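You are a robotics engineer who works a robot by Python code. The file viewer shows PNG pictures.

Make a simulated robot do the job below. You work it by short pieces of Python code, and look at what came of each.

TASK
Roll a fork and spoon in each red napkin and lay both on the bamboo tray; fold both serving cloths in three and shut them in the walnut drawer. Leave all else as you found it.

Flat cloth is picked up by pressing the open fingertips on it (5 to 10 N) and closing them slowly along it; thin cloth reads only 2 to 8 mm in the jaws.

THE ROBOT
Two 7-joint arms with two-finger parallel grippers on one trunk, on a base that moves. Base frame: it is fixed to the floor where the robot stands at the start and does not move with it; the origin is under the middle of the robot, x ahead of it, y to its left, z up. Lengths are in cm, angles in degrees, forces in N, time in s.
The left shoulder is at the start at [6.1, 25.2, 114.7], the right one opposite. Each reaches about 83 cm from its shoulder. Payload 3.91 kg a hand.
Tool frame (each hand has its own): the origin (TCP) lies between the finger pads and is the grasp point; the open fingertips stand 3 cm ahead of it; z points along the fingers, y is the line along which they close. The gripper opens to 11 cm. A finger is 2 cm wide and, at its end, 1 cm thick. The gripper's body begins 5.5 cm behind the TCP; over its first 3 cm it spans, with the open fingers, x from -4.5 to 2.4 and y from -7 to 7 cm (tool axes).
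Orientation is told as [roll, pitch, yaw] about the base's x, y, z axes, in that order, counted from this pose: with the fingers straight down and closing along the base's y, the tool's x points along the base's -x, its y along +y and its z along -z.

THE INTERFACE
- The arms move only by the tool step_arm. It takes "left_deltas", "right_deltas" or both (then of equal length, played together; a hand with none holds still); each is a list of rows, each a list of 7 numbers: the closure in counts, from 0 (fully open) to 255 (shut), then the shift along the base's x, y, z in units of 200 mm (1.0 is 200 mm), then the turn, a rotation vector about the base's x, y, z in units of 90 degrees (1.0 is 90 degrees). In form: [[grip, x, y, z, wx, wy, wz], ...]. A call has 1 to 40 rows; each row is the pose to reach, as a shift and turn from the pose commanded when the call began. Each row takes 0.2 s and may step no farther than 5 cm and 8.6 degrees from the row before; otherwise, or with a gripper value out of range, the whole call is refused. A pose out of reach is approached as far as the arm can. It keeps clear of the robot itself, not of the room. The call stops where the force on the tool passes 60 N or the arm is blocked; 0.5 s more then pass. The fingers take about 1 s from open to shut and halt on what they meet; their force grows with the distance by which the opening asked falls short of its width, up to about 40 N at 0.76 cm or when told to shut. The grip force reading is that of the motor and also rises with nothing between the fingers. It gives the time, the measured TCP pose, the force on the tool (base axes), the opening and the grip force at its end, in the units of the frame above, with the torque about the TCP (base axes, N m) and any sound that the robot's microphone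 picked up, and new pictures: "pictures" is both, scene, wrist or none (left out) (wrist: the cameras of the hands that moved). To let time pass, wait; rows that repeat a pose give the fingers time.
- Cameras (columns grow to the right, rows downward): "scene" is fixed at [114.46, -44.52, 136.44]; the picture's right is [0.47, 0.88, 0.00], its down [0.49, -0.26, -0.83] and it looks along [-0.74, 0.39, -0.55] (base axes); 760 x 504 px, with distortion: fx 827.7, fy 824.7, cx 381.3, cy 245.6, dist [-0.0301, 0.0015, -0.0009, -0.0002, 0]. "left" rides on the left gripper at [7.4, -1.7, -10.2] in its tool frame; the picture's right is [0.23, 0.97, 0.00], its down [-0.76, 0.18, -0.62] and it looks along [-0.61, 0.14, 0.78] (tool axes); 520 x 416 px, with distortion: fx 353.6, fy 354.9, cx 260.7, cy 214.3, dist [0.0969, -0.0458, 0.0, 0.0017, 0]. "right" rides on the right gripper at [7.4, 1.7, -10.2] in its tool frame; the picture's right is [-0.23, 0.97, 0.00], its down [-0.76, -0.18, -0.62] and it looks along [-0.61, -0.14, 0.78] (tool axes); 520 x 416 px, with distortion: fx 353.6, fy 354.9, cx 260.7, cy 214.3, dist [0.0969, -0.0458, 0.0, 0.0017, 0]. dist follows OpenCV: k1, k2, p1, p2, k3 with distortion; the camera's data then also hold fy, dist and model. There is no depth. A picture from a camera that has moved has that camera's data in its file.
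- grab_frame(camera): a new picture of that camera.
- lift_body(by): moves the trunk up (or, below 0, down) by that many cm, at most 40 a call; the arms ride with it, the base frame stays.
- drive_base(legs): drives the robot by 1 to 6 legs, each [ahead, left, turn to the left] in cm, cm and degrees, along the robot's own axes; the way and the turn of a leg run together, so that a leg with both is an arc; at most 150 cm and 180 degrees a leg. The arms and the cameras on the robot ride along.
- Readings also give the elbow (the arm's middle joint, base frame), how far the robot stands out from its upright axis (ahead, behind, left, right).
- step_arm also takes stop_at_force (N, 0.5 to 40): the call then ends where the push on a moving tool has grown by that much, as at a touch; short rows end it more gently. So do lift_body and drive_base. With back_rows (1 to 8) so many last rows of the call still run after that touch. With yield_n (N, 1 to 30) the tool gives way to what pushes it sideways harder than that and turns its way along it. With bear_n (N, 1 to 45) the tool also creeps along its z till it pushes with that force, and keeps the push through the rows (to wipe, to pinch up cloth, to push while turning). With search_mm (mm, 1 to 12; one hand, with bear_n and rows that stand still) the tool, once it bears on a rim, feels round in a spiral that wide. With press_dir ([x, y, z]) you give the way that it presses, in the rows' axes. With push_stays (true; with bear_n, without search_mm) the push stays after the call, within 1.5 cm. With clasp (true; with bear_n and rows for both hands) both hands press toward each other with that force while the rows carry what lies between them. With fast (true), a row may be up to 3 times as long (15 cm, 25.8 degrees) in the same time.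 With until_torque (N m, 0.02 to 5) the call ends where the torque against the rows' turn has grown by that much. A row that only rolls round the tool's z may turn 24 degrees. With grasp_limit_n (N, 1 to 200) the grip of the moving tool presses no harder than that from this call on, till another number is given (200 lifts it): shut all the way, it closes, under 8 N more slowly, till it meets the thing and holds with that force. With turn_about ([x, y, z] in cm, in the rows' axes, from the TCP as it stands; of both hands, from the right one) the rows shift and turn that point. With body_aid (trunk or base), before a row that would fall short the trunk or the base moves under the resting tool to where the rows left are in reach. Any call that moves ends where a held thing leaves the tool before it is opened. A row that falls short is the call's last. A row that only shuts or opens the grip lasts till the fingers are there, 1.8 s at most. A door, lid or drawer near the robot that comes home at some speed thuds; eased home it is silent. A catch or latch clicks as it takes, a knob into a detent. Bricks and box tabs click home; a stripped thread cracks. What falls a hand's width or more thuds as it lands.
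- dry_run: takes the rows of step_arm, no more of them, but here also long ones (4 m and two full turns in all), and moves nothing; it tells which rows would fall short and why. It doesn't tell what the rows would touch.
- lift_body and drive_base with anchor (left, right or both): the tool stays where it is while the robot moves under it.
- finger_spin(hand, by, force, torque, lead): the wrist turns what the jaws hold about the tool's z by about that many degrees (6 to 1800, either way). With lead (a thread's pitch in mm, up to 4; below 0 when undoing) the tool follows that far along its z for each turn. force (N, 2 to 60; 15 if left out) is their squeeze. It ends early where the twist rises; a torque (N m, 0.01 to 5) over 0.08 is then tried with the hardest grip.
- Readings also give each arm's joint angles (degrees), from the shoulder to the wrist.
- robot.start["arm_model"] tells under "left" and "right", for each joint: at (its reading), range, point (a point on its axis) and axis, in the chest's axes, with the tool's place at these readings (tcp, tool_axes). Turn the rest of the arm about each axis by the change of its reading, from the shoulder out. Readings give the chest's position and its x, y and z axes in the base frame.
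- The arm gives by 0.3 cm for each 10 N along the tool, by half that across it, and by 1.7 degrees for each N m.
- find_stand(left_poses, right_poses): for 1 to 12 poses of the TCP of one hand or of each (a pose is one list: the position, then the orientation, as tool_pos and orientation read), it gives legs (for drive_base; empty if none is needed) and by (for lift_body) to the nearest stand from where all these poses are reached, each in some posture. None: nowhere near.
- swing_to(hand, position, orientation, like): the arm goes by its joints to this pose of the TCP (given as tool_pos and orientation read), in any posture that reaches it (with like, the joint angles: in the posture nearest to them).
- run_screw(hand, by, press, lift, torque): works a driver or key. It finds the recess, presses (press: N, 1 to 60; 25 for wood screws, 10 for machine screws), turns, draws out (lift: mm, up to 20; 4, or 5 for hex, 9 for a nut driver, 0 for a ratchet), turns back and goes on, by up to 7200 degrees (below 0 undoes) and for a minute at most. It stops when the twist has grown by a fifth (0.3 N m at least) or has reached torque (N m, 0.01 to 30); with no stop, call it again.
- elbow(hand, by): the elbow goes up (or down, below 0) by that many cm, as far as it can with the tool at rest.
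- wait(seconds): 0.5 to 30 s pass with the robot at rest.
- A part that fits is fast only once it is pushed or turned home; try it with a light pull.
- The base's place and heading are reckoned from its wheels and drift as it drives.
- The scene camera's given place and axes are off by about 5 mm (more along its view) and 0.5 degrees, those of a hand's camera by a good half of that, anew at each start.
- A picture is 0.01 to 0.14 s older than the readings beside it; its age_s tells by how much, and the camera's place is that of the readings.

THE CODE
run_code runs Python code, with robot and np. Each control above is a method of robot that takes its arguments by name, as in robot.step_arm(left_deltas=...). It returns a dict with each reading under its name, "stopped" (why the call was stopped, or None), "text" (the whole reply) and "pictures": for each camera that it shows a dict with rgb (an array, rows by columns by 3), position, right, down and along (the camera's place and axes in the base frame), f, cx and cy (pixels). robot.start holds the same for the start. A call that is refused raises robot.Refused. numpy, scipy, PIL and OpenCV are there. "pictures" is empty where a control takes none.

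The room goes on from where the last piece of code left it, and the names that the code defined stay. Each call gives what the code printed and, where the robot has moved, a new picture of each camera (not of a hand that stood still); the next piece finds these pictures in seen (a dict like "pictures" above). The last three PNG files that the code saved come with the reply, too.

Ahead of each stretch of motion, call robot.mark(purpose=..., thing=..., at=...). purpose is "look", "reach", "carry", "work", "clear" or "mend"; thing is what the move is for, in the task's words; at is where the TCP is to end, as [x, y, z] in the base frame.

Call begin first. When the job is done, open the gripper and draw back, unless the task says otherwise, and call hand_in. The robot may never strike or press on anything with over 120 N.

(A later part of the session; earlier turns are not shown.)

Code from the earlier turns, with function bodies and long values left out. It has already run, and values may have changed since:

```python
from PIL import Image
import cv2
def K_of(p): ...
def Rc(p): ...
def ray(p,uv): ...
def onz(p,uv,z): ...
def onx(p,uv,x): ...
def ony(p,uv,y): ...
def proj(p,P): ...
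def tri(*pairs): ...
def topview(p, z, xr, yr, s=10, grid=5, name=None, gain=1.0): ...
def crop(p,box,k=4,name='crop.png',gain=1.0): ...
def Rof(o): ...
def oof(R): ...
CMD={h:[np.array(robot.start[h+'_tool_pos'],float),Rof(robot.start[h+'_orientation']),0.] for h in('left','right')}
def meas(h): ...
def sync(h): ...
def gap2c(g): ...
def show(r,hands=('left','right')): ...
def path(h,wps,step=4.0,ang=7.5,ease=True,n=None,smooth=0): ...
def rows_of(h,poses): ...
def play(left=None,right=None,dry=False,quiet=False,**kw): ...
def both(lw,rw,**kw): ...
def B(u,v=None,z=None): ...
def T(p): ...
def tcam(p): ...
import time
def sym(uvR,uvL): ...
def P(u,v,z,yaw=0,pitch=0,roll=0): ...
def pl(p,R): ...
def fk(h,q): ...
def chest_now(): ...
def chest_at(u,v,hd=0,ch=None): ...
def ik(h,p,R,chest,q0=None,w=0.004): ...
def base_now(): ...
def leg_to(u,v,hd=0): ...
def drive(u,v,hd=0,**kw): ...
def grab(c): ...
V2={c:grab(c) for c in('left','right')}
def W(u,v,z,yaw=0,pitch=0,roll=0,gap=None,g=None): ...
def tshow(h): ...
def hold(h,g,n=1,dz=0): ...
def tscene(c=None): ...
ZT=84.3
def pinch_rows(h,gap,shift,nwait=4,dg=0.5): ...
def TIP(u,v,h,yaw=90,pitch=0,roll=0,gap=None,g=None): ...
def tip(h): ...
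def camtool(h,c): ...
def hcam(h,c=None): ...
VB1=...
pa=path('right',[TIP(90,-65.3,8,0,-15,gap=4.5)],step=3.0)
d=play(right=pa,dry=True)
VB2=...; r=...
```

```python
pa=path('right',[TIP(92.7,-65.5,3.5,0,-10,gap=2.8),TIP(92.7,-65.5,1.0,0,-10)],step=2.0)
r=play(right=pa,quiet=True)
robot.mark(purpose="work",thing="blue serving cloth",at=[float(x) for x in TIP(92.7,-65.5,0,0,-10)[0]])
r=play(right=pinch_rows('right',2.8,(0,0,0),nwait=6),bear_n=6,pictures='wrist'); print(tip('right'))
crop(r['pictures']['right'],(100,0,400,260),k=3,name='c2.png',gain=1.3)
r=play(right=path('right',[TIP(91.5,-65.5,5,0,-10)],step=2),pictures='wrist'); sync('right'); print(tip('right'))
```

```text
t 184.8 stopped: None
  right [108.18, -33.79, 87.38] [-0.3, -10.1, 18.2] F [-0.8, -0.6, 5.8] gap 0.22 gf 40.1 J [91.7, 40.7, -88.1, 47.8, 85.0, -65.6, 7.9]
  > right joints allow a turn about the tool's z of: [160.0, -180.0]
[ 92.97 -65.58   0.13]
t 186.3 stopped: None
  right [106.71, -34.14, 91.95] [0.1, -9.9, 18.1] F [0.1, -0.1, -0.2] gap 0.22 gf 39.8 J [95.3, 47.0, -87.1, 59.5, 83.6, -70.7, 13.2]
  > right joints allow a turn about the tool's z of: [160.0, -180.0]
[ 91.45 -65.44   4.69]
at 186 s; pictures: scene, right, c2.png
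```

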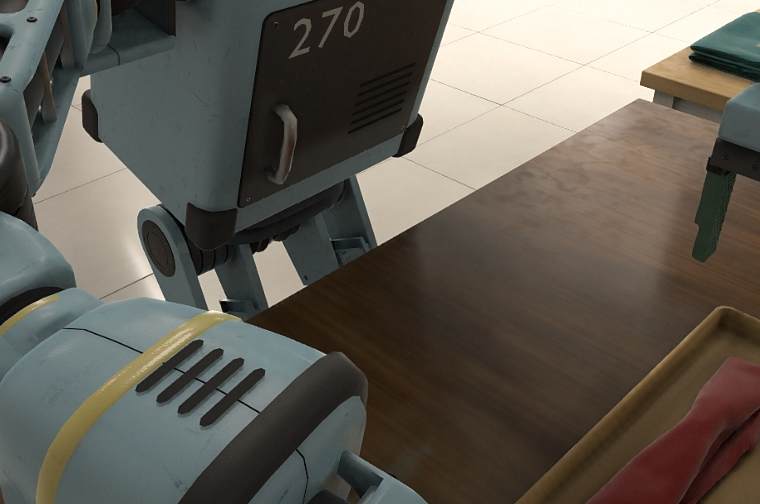

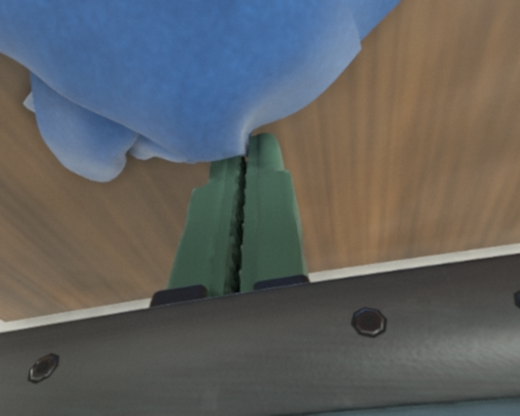

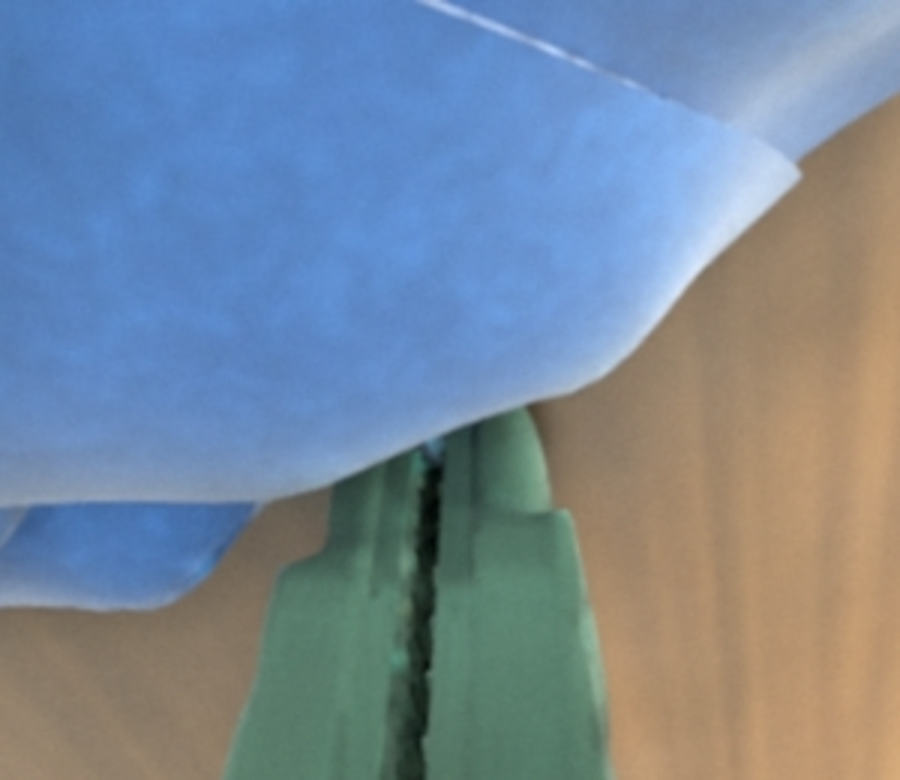

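```python
robot.mark(purpose="work",thing="blue serving cloth",at=[float(x) for x in TIP(68,-53,52,20,-65)[0]])
pa=path('right',[TIP(84,-65,25,5,-28),TIP(74,-60,45,12,-52),TIP(68,-53,53,20,-65)],step=3.8,smooth=0.8)
d=play(right=pa,dry=True)
if 'every row' in d['text']:
    t0=time.time(); r=play(right=pa,pictures='both'); tshow('right'); print(tip('right'),time.time()-t0)
```

```text
17 rows: every row is in reach
t 190.3 stopped: None
  right [78.93, -31.1, 138.61] [0.1, -65.0, 37.8] F [1.2, -0.3, -1.3] gap 0.22 gf 40.1 J [134.8, 82.8, -57.9, 129.7, 96.7, -77.0, 35.7]
  > right joints allow a turn about the tool's z of: [130.0, -200.0]
right uvz [ 65.46 -53.97 138.61] rpy [  0.1 -65.   19.8] F [ 1.05 -0.66 -1.3 ] gap 0.22 elbow [ 38.46 -79.77 125.8 ]
[ 68.01 -53.04  53.04] 7.104480743408203
at 191 s; pictures: scene, right
```

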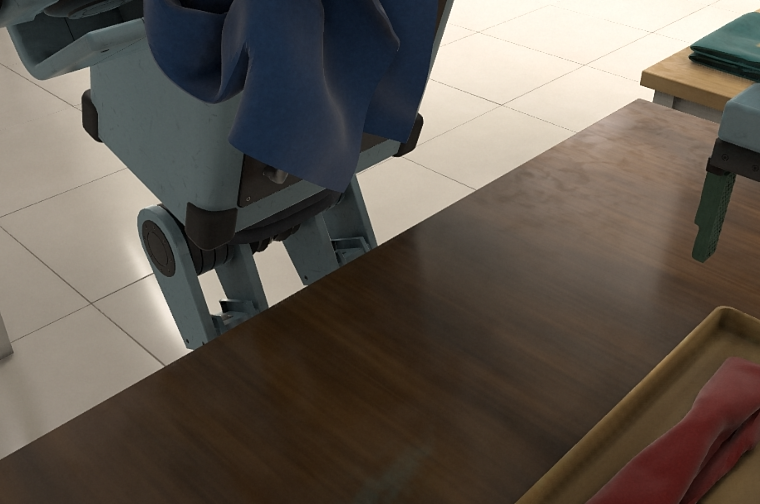

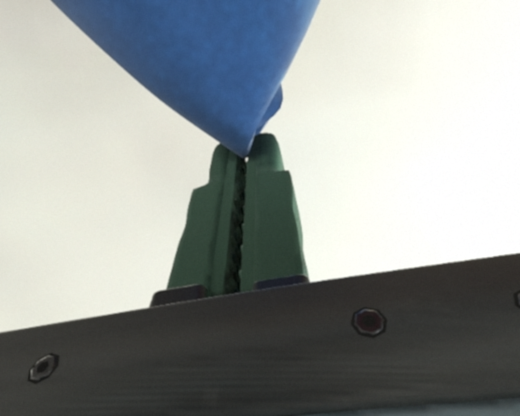

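```python
s=tscene(r['pictures']['scene'])
def onplane(c,uv,P0,n):
    o,d=ray(c,uv); return o+d*np.dot(np.array(P0)-o,n)/np.dot(d,n)
n_=np.array([-0.7,0.7,0])
for uv in[(343,192),(229,143),(407,143),(215,101),(150,0),(443,0)]: print(uv,onplane(s,uv,(68,-53,0),n_))
crop(r['pictures']['scene'],(120,0,470,220),k=4,name='c1.png',gain=2.0)
```

```text
(343, 192) [ 68.34 -52.66 114.94]
(229, 143) [ 64.36 -56.64 117.82]
(407, 143) [ 70.65 -50.35 117.75]
(215, 101) [ 64.05 -56.95 120.09]
(150, 0) [ 62.35 -58.65 125.05]
(443, 0) [ 71.72 -49.28 124.97]
at 191 s; pictures: c1.png
```

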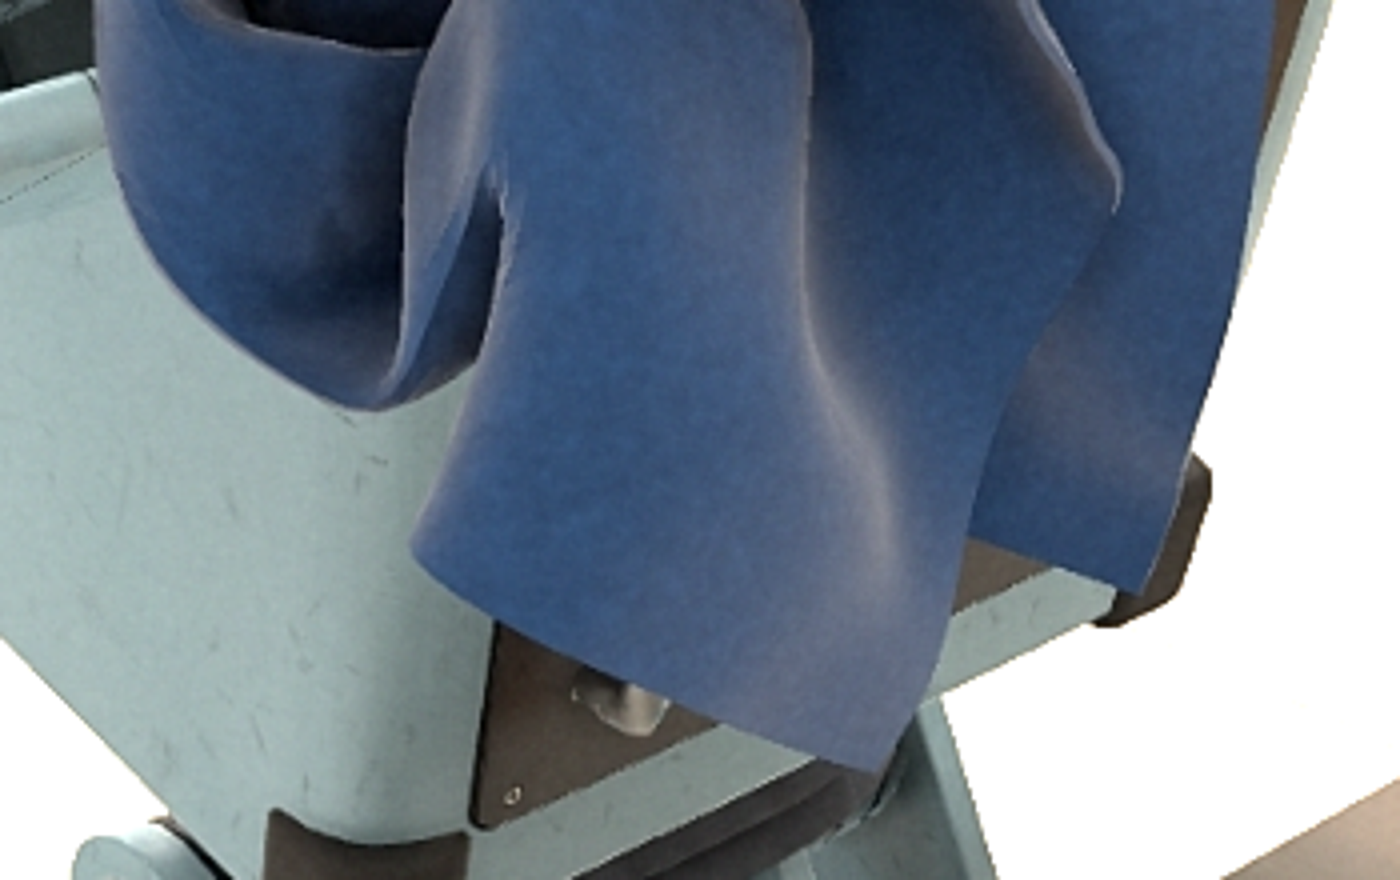

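```python
robot.mark(purpose="carry",thing="blue serving cloth",at=[float(x) for x in TIP(57,-33,33,45,-65)[0]])
r=drive(14,-27); tshow('left'); tshow('right')
n=16
m=dict(left=path('left',[TIP(62,-10,22,90,45),TIP(57,-12,22,90,95,gap=7)],n=n,smooth=1.0),right=path('right',[TIP(57,-36,33,45,-65)],n=n))
d=play(**m,dry=True)
```

```text
t 193.5 stopped: None
  left [73.62, -7.75, 105.33] [0.1, -0.1, 107.8] F [-0.3, 0.0, -0.1] gap 9.04 gf 0.1 J [117.2, 0.0, -100.7, 63.2, -76.5, 85.1, -28.6]
  right [65.81, -40.66, 138.63] [0.2, -65.0, 37.5] F [0.4, -0.3, -1.4] gap 0.22 gf 40.4 J [134.7, 82.8, -57.9, 129.7, 96.7, -77.0, 35.7]
base (table axes) [ 13.99 -26.51   0.  ] 0.0 stands out [60.0, 28.0, 31.0, 65.0]
left uvz [ 67.62 -30.12 105.33] rpy [ 0.1 -0.1 89.8] F [-0.29  0.09 -0.1 ] gap 9.04 elbow [ 50.59  -4.45 126.3 ]
right uvz [ 50.02 -59.01 138.63] rpy [  0.2 -65.   19.5] F [ 0.29 -0.41 -1.4 ] gap 0.22 elbow [ 22.98 -84.63 125.82]
16 rows: right hand would fall short: row 10, 11, 12, 13 (row 10: joint 4 at its end (1 is at the shoulder); short by 1.1 cm and 1.0 degrees; another posture of the arm reaches the last pose; with body_aid the robot looks for a place from which the rows are in reach)
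at 194 s; pictures: scene, right, left
```

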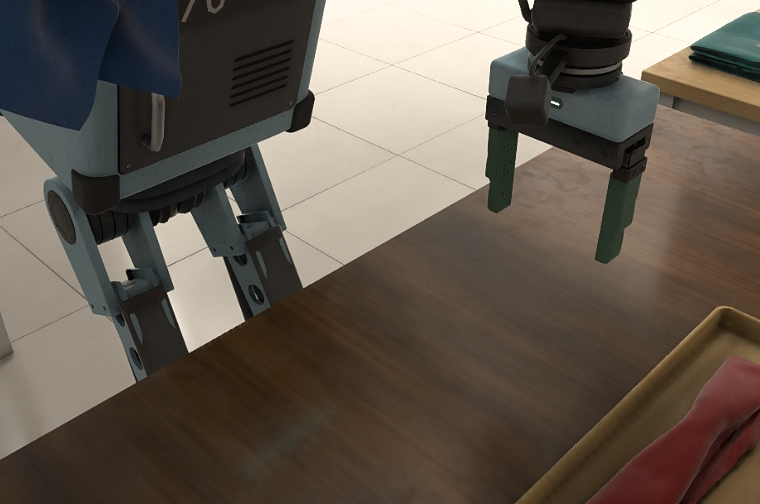

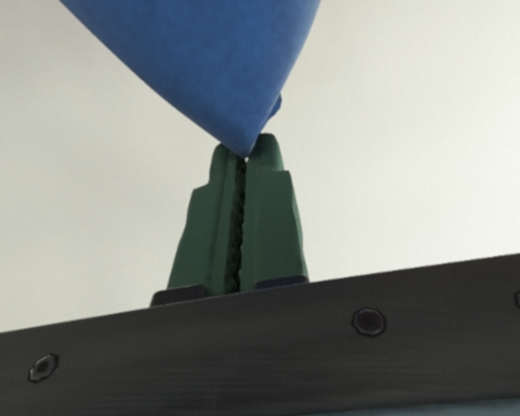

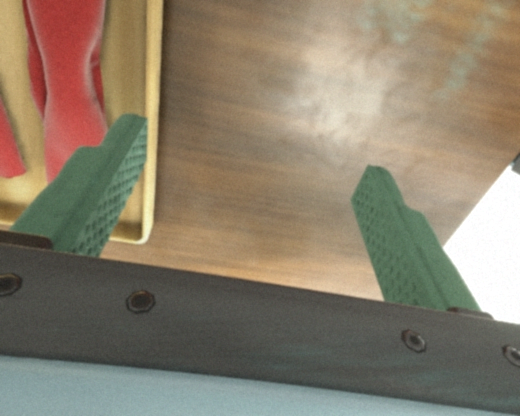

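```python
s1=dict(s); s2=tscene(); s1['position']=s2['position']+np.array([-15.44,-5.04,0])
tp=tip('right')
for a,b in[((343,192),(80,130)),((407,143),(181,97))]:
    X,e=tri((s1,a),(s2,b)); print(X-[0,0,ZT]-tp,e)
n=16
m=dict(left=path('left',[TIP(62,-10,22,90,45),TIP(59,-13,22,90,95,gap=7)],n=n,smooth=1.0),right=path('right',[TIP(60,-50,44,30,-55),TIP(59,-38,33,45,-45)],n=n,smooth=1.0))
d=play(**m,dry=True)
if 'every row' in d['text']:
    r=play(**m,pictures='both'); tshow('left'); tshow('right'); print(tip('left'),tip('right'))
    SA=tscene(r['pictures']['scene']); LA=hcam('left',r['pictures']['left'])
    crop(LA,(0,0,520,330),k=2,name='c2.png',gain=1.3)
```

```text
[  2.86  -2.   -20.52] [0.09, 0.09]
[ -1.42   7.14 -22.73] [0.1, 0.1]
16 rows: every row is in reach
t 199.9 stopped: None
  left [59.2, 8.81, 106.0] [-178.4, 84.8, -70.4] F [-0.1, 0.0, -0.1] gap 7.04 gf 0.1 J [64.9, 58.0, -62.9, 99.4, -11.3, 53.8, -102.2]
  right [66.88, -19.72, 119.33] [0.1, -45.0, 62.7] F [0.7, 0.0, -0.9] gap 0.22 gf 39.6 J [114.9, 54.5, -75.0, 130.0, 82.0, -65.4, 36.0]
  > left joints allow a turn about the tool's z of: [110.0, -310.0]
  > right joints allow a turn about the tool's z of: [140.0, -200.0]
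left uvz [ 59.02  -9.91 106.  ] rpy [-178.4   84.8  -88.4] F [-0.1   0.03 -0.1 ] gap 7.04 elbow [ 33.25  25.28 108.89]
right uvz [ 57.51 -39.42 119.33] rpy [  0.1 -45.   44.7] F [ 0.67 -0.22 -0.9 ] gap 0.22 elbow [ 39.   -77.35 125.  ]
[ 59.02 -12.9   21.97] [ 59.02 -37.93  32.91]
at 201 s; pictures: scene, right, left, c2.png
```

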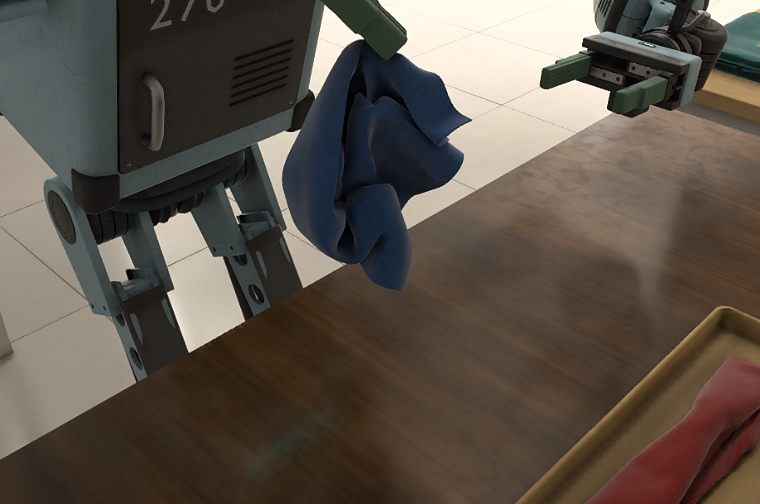

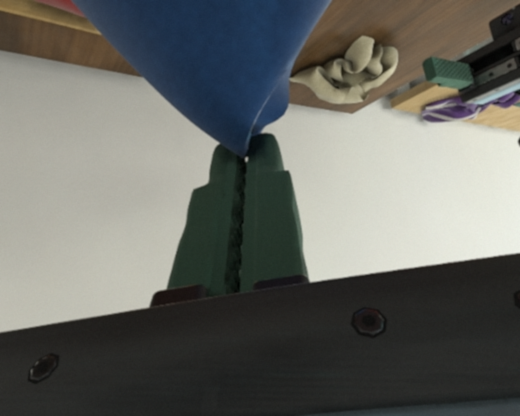

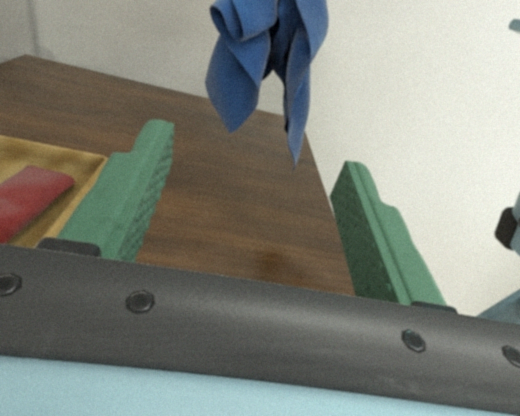

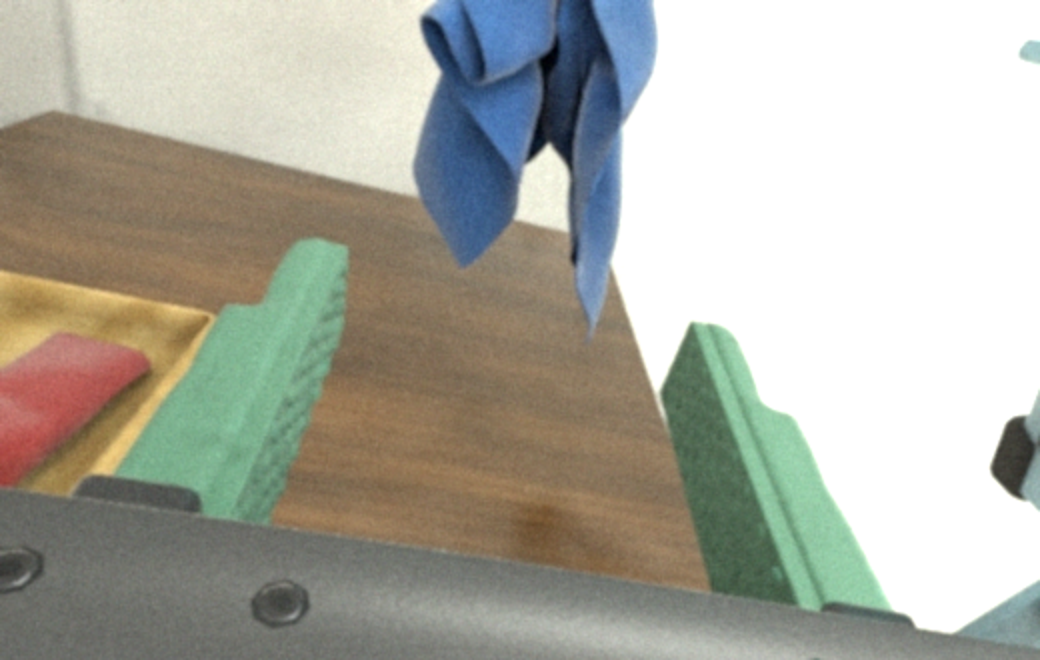

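```python
def avg(c,n=4):
    fs=[grab(c) for _ in range(n)]; q=dict(fs[-1]); q['rgb']=np.mean([f['rgb'].astype(float) for f in fs],0); return q
def gcrop(p,box,k=4,name='crop.png',gamma=0.6):
    im=np.clip(p['rgb'][box[1]:box[3],box[0]:box[2]].astype(float)/255,0,1)**gamma*255
    Image.fromarray(cv2.resize(im.astype(np.uint8),None,fx=k,fy=k,interpolation=cv2.INTER_CUBIC)).save(name)
gcrop(avg('scene'),(260,10,500,310),k=4,name='c1.png',gamma=0.5)
print('far low corner',tri((SA,(403,292)),(LA,(232,134))))
print('near low corner',onx(LA,(295,170),54.5))
```

```text
far low corner (array([ 59.92, -38.87,  96.75]), [0.18, 0.18])
near low corner [ 54.5  -25.05 100.3 ]
at 202 s; pictures: c1.png
```

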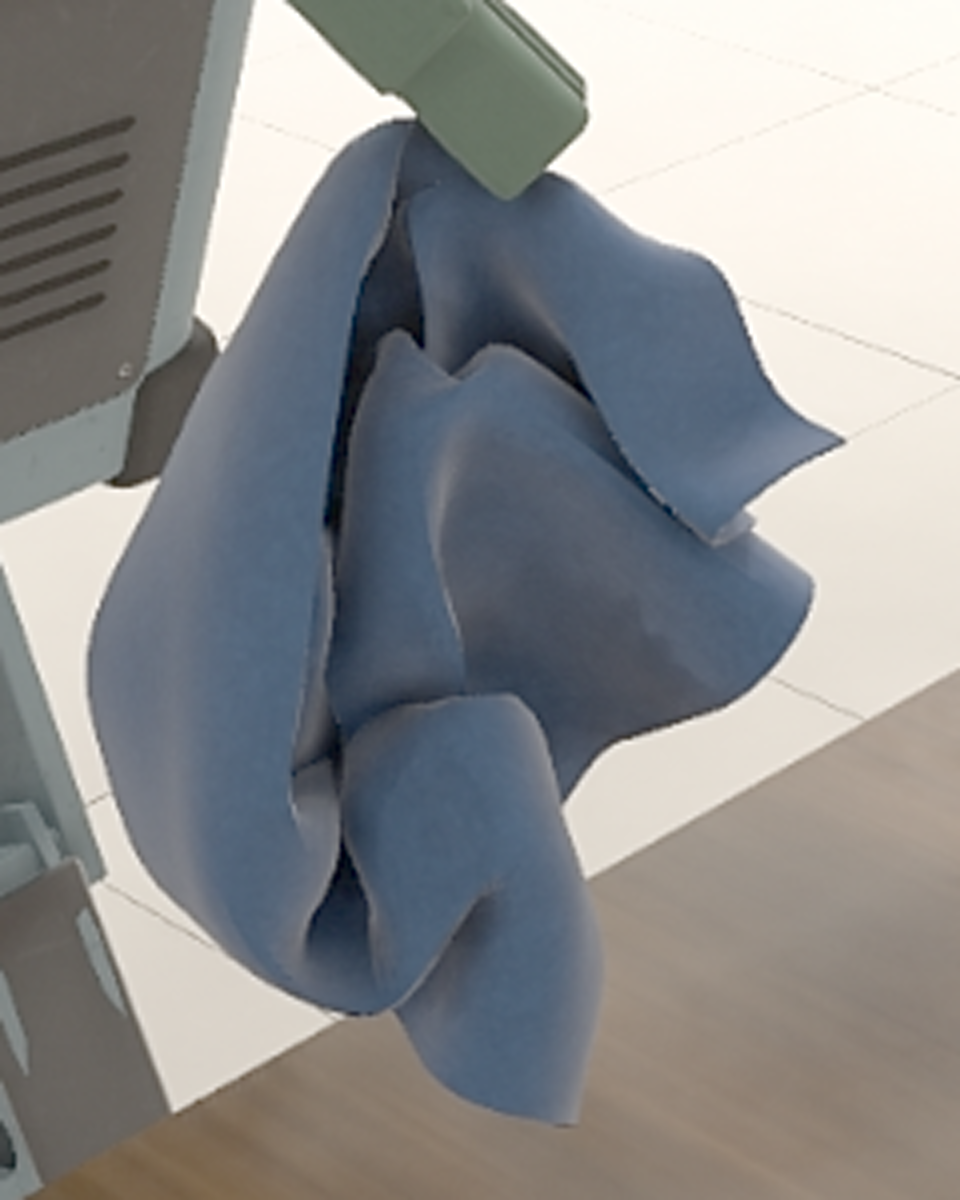

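```python
print(ony(LA,(295,170),-32)-[0,0,ZT])
robot.mark(purpose="reach",thing="blue serving cloth",at=[float(x) for x in TIP(53.5,-33,23,90,105)[0]])
n=8
m=dict(left=path('left',[TIP(54,-25,22.5,90,105,gap=6)],n=n),right=path('right',[TIP(59,-38,43,45,-45)],n=n))
d=play(**m,dry=True)
if 'every row' in d['text']:
    r=play(**m,pictures='both'); tshow('left'); print(tip('left'),tip('right'))
    SB=tscene(r['pictures']['scene']); LB=hcam('left',r['pictures']['left'])
    gcrop(avg('scene'),(260,0,560,260),k=3,name='c1.png',gamma=0.5)
    crop(LB,(0,0,520,330),k=2,name='c2.png',gain=1.3)
```

```text
[ 52.87 -32.    12.83]
8 rows: every row is in reach
t 203.7 stopped: None
  left [58.23, -4.27, 106.06] [-179.9, 75.0, -72.2] F [0.0, 0.1, -0.3] gap 6.14 gf 0.1 J [56.9, 45.4, -62.2, 109.9, -10.1, 37.2, -110.3]
  right [66.93, -19.75, 129.38] [0.2, -45.1, 62.7] F [0.4, -0.3, -1.0] gap 0.22 gf 40.5 J [125.7, 50.0, -69.4, 119.9, 95.6, -74.0, 31.9]
  > left joints allow a turn about the tool's z of: [100.0, -340.0]
  > right joints allow a turn about the tool's z of: [140.0, -200.0]
left uvz [ 54.06 -22.06 106.06] rpy [-179.9   75.   -90.2] F [ 0.03  0.1  -0.3 ] gap 6.14 elbow [ 34.77  20.27 102.69]
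[ 54.05 -24.95  22.54] [ 59.05 -37.96  42.96]
at 204 s; pictures: scene, right, left, c1.png, c2.png
```

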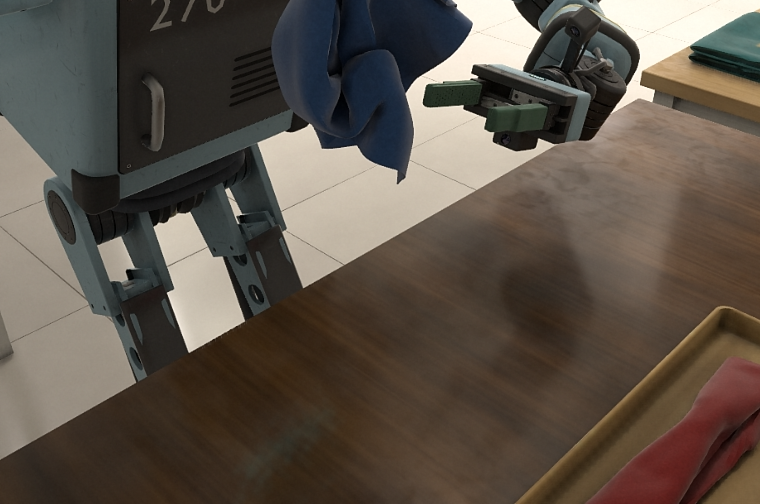

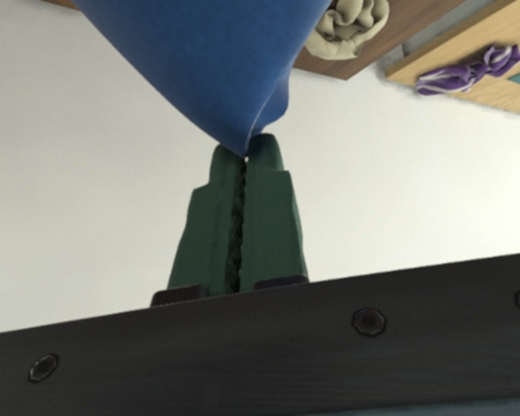

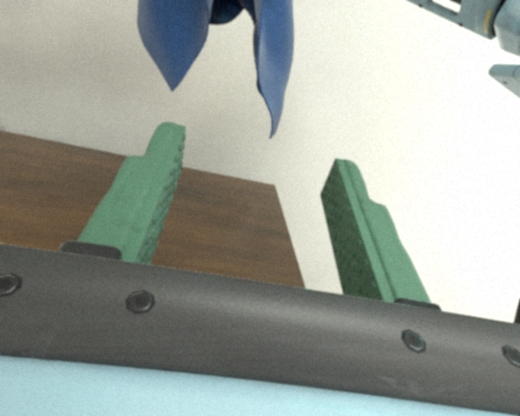

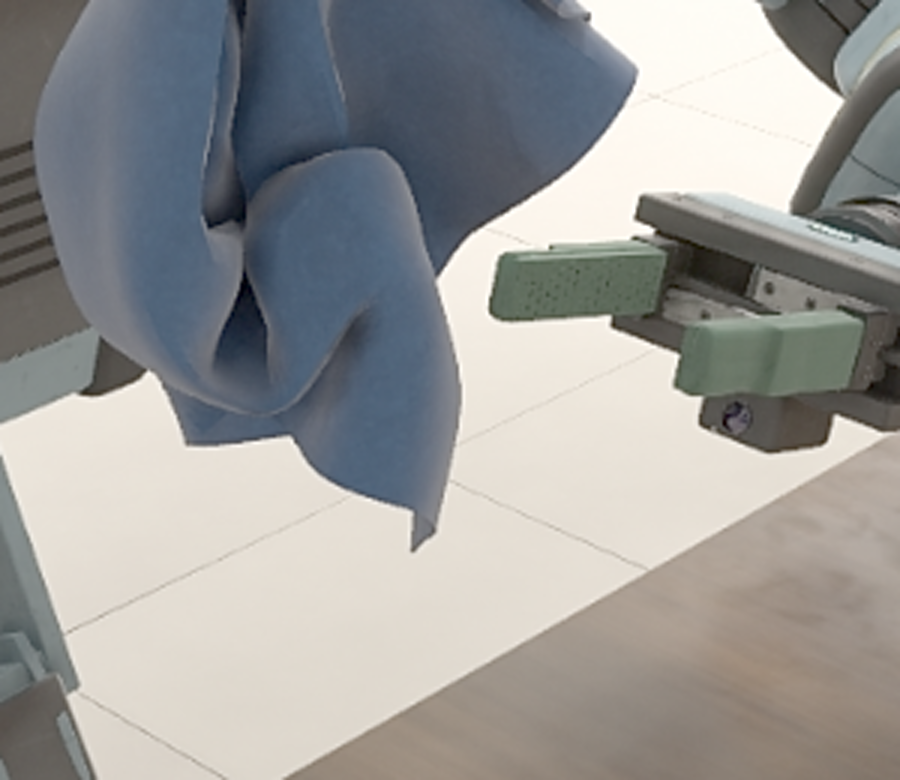

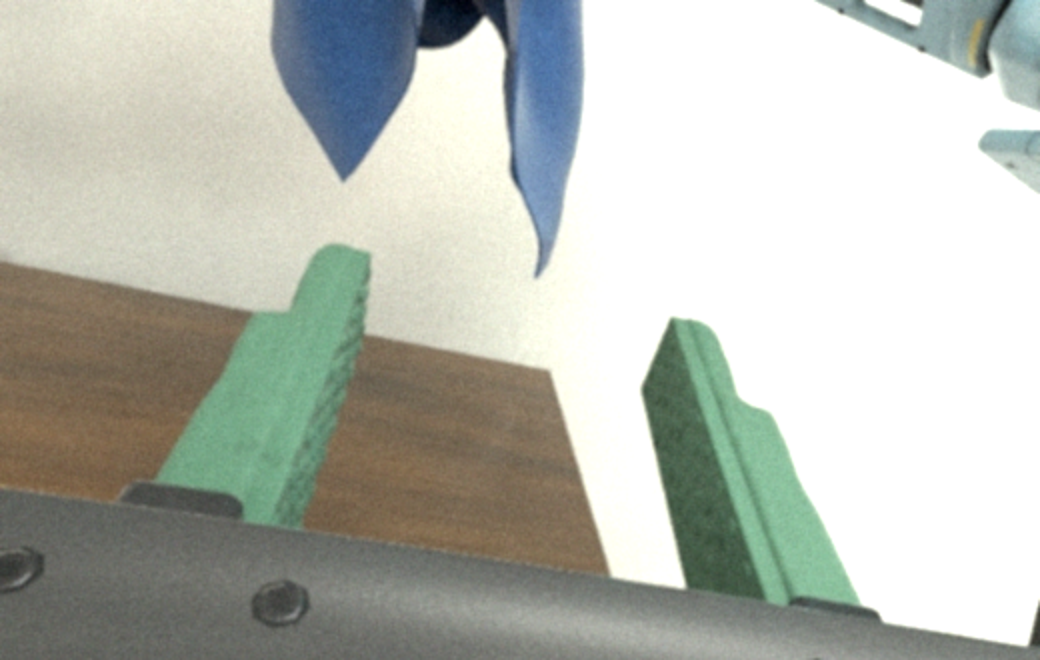

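```python
X,e=tri((SB,(398,183.5)),(LB,(269,139))); print(X-[0,0,ZT],e)
X2,e=tri((SB,(405.3,177)),(LB,(172,91))); print(X2-[0,0,ZT],e)
```

```text
[ 53.85 -34.37  19.96] [1.93, 1.93]
[ 59.83 -38.48  22.57] [0.07, 0.07]
at 204 s; pictures: none, as the robot has not moved
```

```python
LB2=hcam('left'); SB2=tscene()
for v in(-26,-28,-30,-32,-34,-36,-38):
    X=ony(LB,(269,139),v); print(X-[0,0,ZT],proj(SB,X))
LAs=dict(LA); LAs['position']=LA['position']+np.array([0.03,-0.03,10.05])
print(tri((LAs,(295,170)),(LB,(269,139))))
gcrop(LB2,(120,0,360,180),k=4,name='c2.png',gamma=0.9)
gcrop(SB2,(300,90,460,200),k=6,name='c1.png',gamma=0.6)
```

```text
[ 53.65 -26.    22.98] [[451.39  99.45]]
[ 53.39 -28.    22.6 ] [[433.78 109.44]]
[ 53.13 -30.    22.23] [[415.75 119.68]]
[ 52.88 -32.    21.85] [[397.27 130.17]]
[ 52.62 -34.    21.48] [[378.33 140.93]]
[ 52.36 -36.    21.1 ] [[358.92 151.96]]
[ 52.1  -38.    20.72] [[339.02 163.26]]
(array([ 52.27, -35.45, 105.56]), [0.17, 0.17])
at 204 s; pictures: c2.png, c1.png
```

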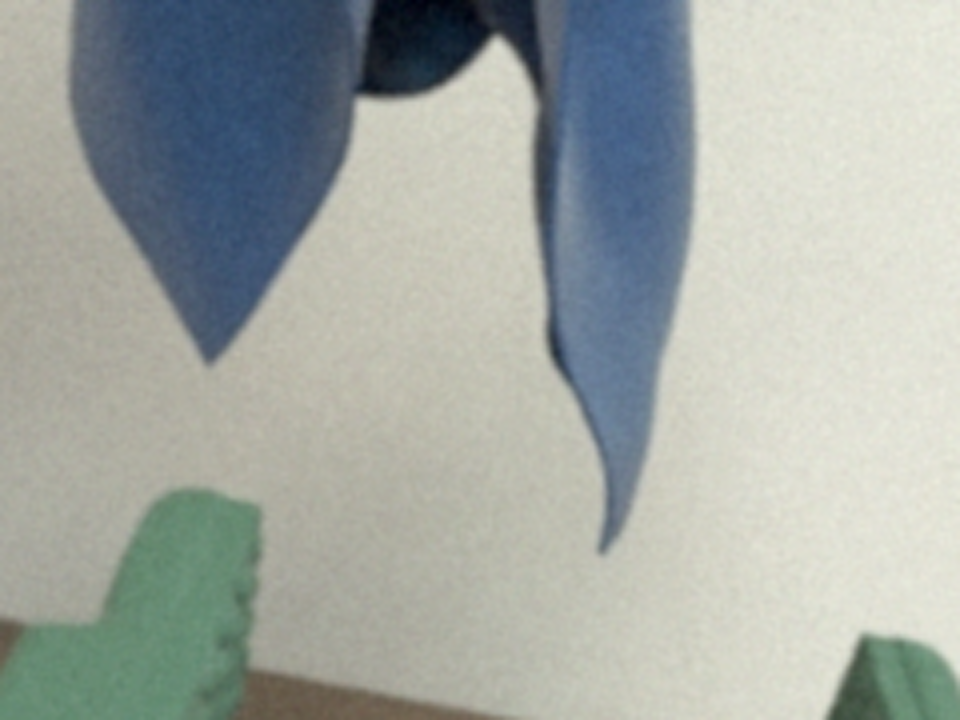

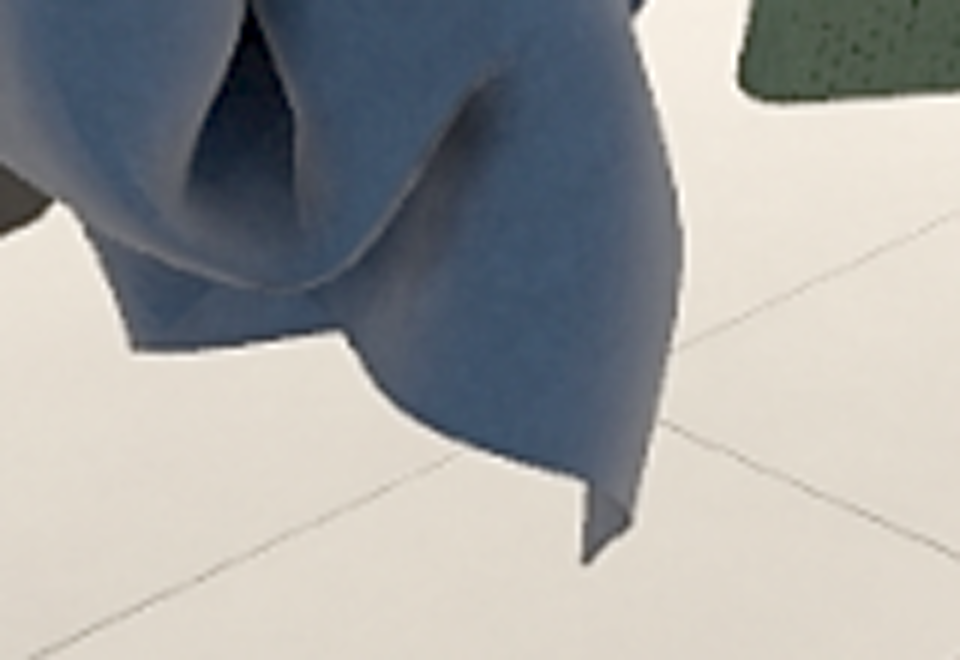

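```python
pa=path('left',[TIP(52.6,-30,22.3,90,102,gap=5),TIP(52.5,-36.6,23.2,90,100)],step=2.5)
r=play(left=pa,pictures='both'); print(tip('left'))
gcrop(r['pictures']['scene'],(280,40,520,220),k=4,name='c1.png',gamma=0.6)
```

```text
t 205.9 stopped: None
  left [60.32, -15.74, 106.9] [180.0, 79.9, -72.1] F [-0.2, 0.0, -0.1] gap 5.04 gf 0.0 J [67.4, 32.1, -74.1, 111.0, -15.3, 18.1, -106.2]
  > left joints allow a turn about the tool's z of: [110.0, -350.0]
[ 52.5  -36.56  23.13]
at 206 s; pictures: scene, left, c1.png
```

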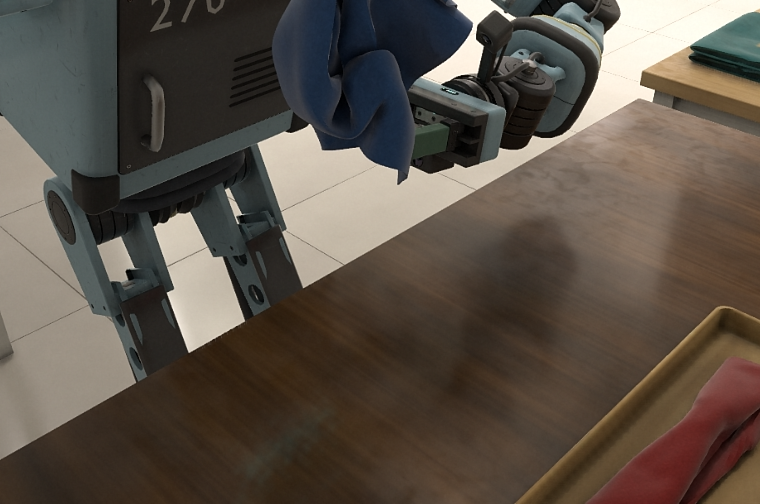

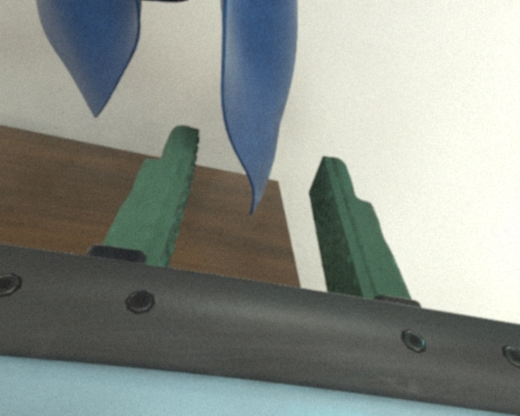

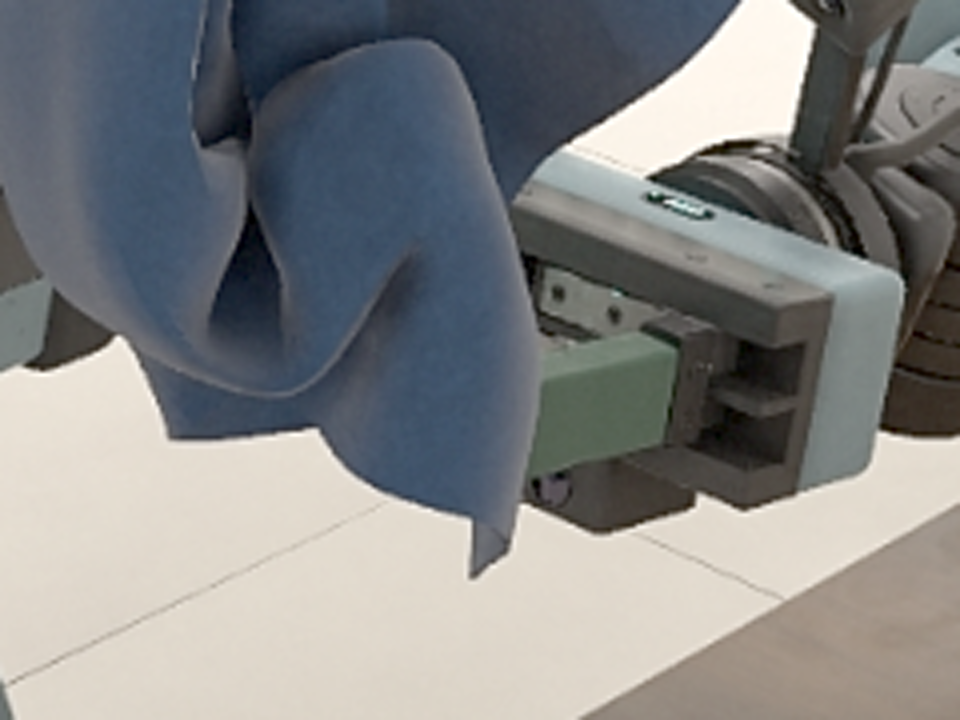

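```python
LC=hcam('left',r['pictures']['left']); X,e=tri((LB,(269,139)),(LC,(253,213))); p,R=meas('left'); print('tip in tool frame',R.T@(B(X)-p),e)
r=play(left=hold('left',255,2)); 
if r['left_finger_gap']>0.05:
    robot.mark(purpose="work",thing="blue serving cloth",at=[float(x) for x in TIP(56,-16,33,90,60)[0]])
    n=10
    m=dict(left=path('left',[TIP(56,-17,33,90,65)],n=n),right=path('right',[TIP(58,-39,33,60,-45)],n=n))
    d=play(**m,dry=True)
    if 'every row' in d['text']:
        r=play(**m,pictures='both'); print(tip('left'),tip('right')); tshow('left'); tshow('right')
        gcrop(avg('scene'),(300,0,660,330),k=3,name='c1.png',gamma=0.55)
```

```text
tip in tool frame [-1.32 -0.01  0.56] [0.06, 0.06]
t 206.8 stopped: None
  left [60.33, -15.74, 106.91] [-179.8, 79.9, -71.9] F [0.1, 0.1, -0.3] gap 0.19 gf 39.8 J [67.4, 32.1, -74.1, 111.0, -15.4, 18.1, -106.1]
  > left joints allow a turn about the tool's z of: [110.0, -350.0]
10 rows: every row is in reach
t 210.1 stopped: None
  left [57.79, 3.2, 118.42] [-0.1, 64.5, 107.7] F [5.8, -17.2, -2.5] gap 0.19 gf 39.7 J [129.0, 59.9, -106.2, 116.5, -26.8, 41.0, -61.7]
  right [66.58, -20.61, 119.47] [1.1, -46.1, 77.5] F [-5.5, 17.1, 0.8] gap 0.26 gf 39.5 J [111.3, 58.1, -71.6, 125.9, 97.0, -60.5, 11.1]
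  > left joints allow a turn about the tool's z of: [130.0, -270.0]
  > right joints allow a turn about the tool's z of: [160.0, -180.0]
[ 55.94 -17.52  32.83] [ 58.   -38.28  33.09]
left uvz [ 55.95 -14.81 118.42] rpy [-0.1 64.5 89.7] F [  0.2  -18.15  -2.5 ] gap 0.19 elbow [ 35.91  25.77 127.39]
right uvz [ 56.95 -40.18 119.47] rpy [  1.1 -46.1  59.5] F [ 0.05 17.96  0.8 ] gap 0.26 elbow [ 37.6  -78.79 123.4 ]
at 213 s; pictures: scene, right, left, c1.png
```

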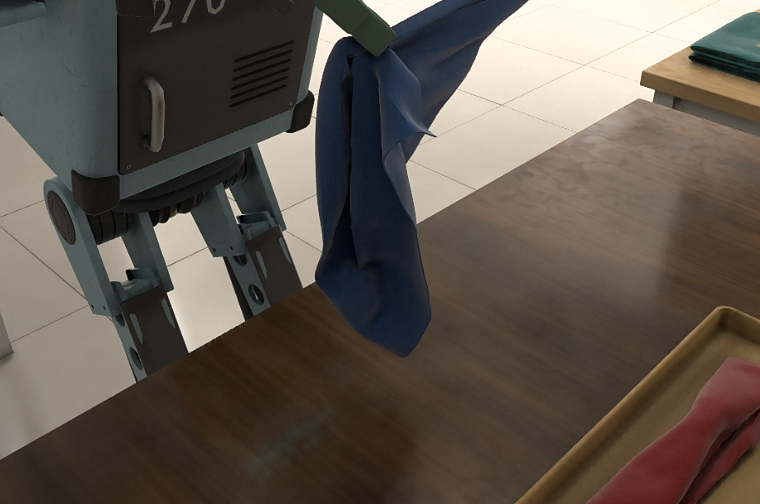

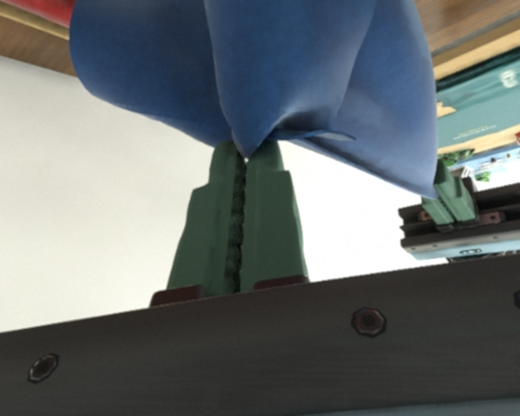

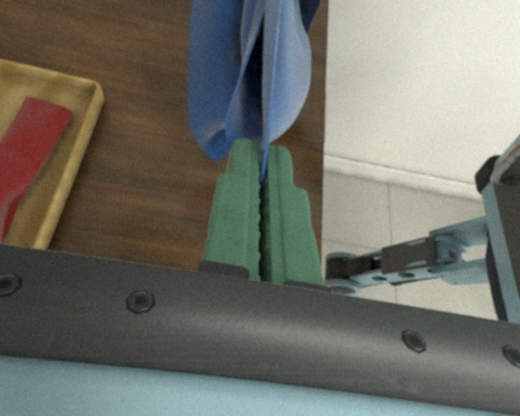

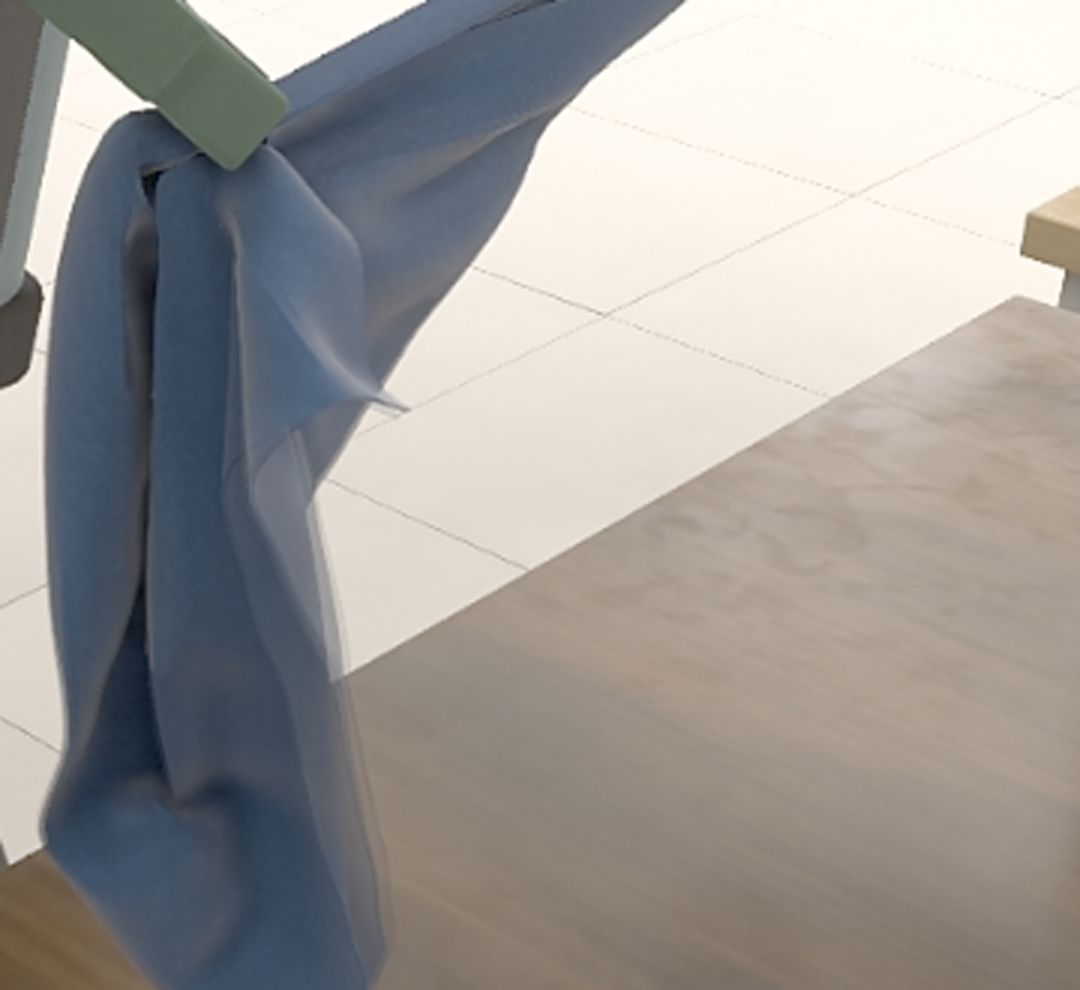

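```python
sync('left'); sync('right'); CMD['left'][0]=CMD['left'][0]+B(0,0.4,0); CMD['right'][0]=CMD['right'][0]+B(0,-0.5,0)
robot.mark(purpose="work",thing="blue serving cloth",at=[float(x) for x in TIP(57,-22,50,90,50)[0]])
ml=path('left',[TIP(56,-21,36,90,62)],n=3,ease=False); mr=[(CMD['right'][0],CMD['right'][1],g) for g in(255,255,gap2c(4))]
r=play(left=ml,right=mr,quiet=True)
n=10
m=dict(left=path('left',[TIP(57,-22,50,90,55)],n=n),right=path('right',[TIP(58,-44,33,75,-60,gap=6),TIP(58,-46,24,90,-85)],n=n,smooth=0.8))
d=play(**m,dry=True)
if 'every row' in d['text']:
    r=play(**m,pictures='both'); print(tip('left'),tip('right')); tshow('left'); tshow('right')
```

```text
10 rows: every row is in reach
t 217.6 stopped: None
  left [60.26, -0.73, 136.11] [0.1, 55.7, 108.2] F [-0.1, -0.2, -0.3] gap 0.19 gf 40.0 J [149.4, 42.8, -102.5, 96.8, -23.2, 58.1, -42.0]
  right [70.37, -28.8, 108.46] [-5.7, -83.8, 112.8] F [0.0, -0.7, -1.8] gap 6.05 gf 0.0 J [61.7, 66.0, -50.9, 103.2, 155.4, -58.3, -86.9]
  > left joints allow a turn about the tool's z of: [150.0, -230.0]
  > right joints allow a turn about the tool's z of: [260.0, -120.0]
[ 57.09 -21.79  50.12] [ 58.07 -46.15  23.84]
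left uvz [ 57.09 -19.32 136.11] rpy [ 0.1 55.7 90.2] F [-0.16 -0.16 -0.3 ] gap 0.19 elbow [ 37.69  18.9  138.51]
right uvz [ 58.03 -49.14 108.46] rpy [ -5.7 -83.8  94.8] F [-0.22 -0.67 -1.8 ] gap 6.05 elbow [ 29.99 -81.43 111.39]
at 218 s; pictures: scene, right, left
```

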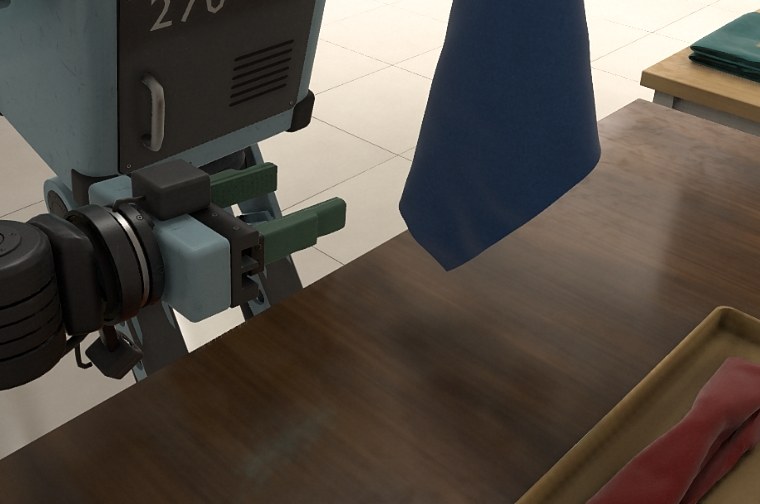

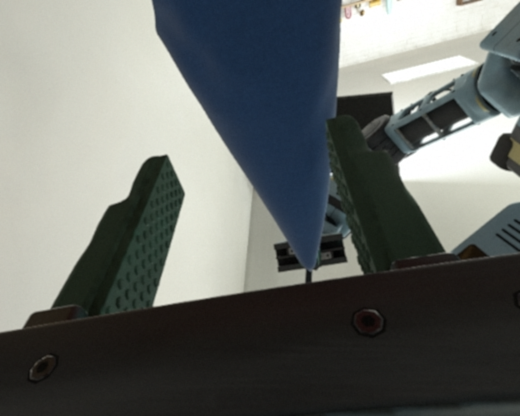

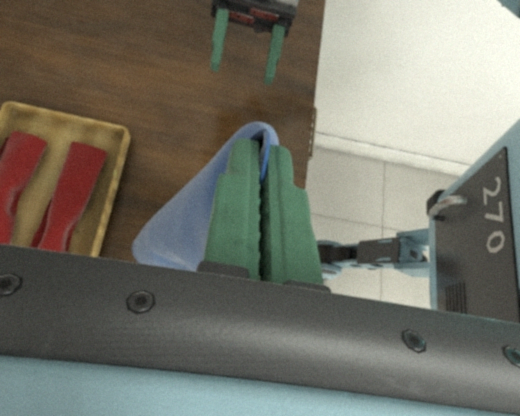

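```python
sc_=tscene(); print(tip('left'))
n_=np.array([-0.57,0.82,0])
for uv in[(448,270),(400,207),(410,232),(600,155),(452,0),(584,0)]: print(uv,onplane(sc_,uv,(57,-24,0),n_)-[0,0,ZT])
gcrop(sc_,(360,0,640,300),k=3,name='c1.png',gamma=0.5)
gcrop(grab('left'),(100,80,340,300),k=4,name='c2.png',gamma=0.8)
gcrop(grab('right'),(100,0,420,300),k=3,name='c3.png',gamma=0.5)
```

```text
[ 57.09 -21.79  50.12]
(448, 270) [ 54.24 -25.92   5.05]
(400, 207) [ 50.26 -28.69  11.81]
(410, 232) [ 51.08 -28.11   9.1 ]
(600, 155) [ 64.64 -18.69  18.83]
(452, 0) [ 53.53 -26.41  31.74]
(584, 0) [ 62.07 -20.48  32.29]
at 222 s; pictures: c1.png, c2.png, c3.png
```

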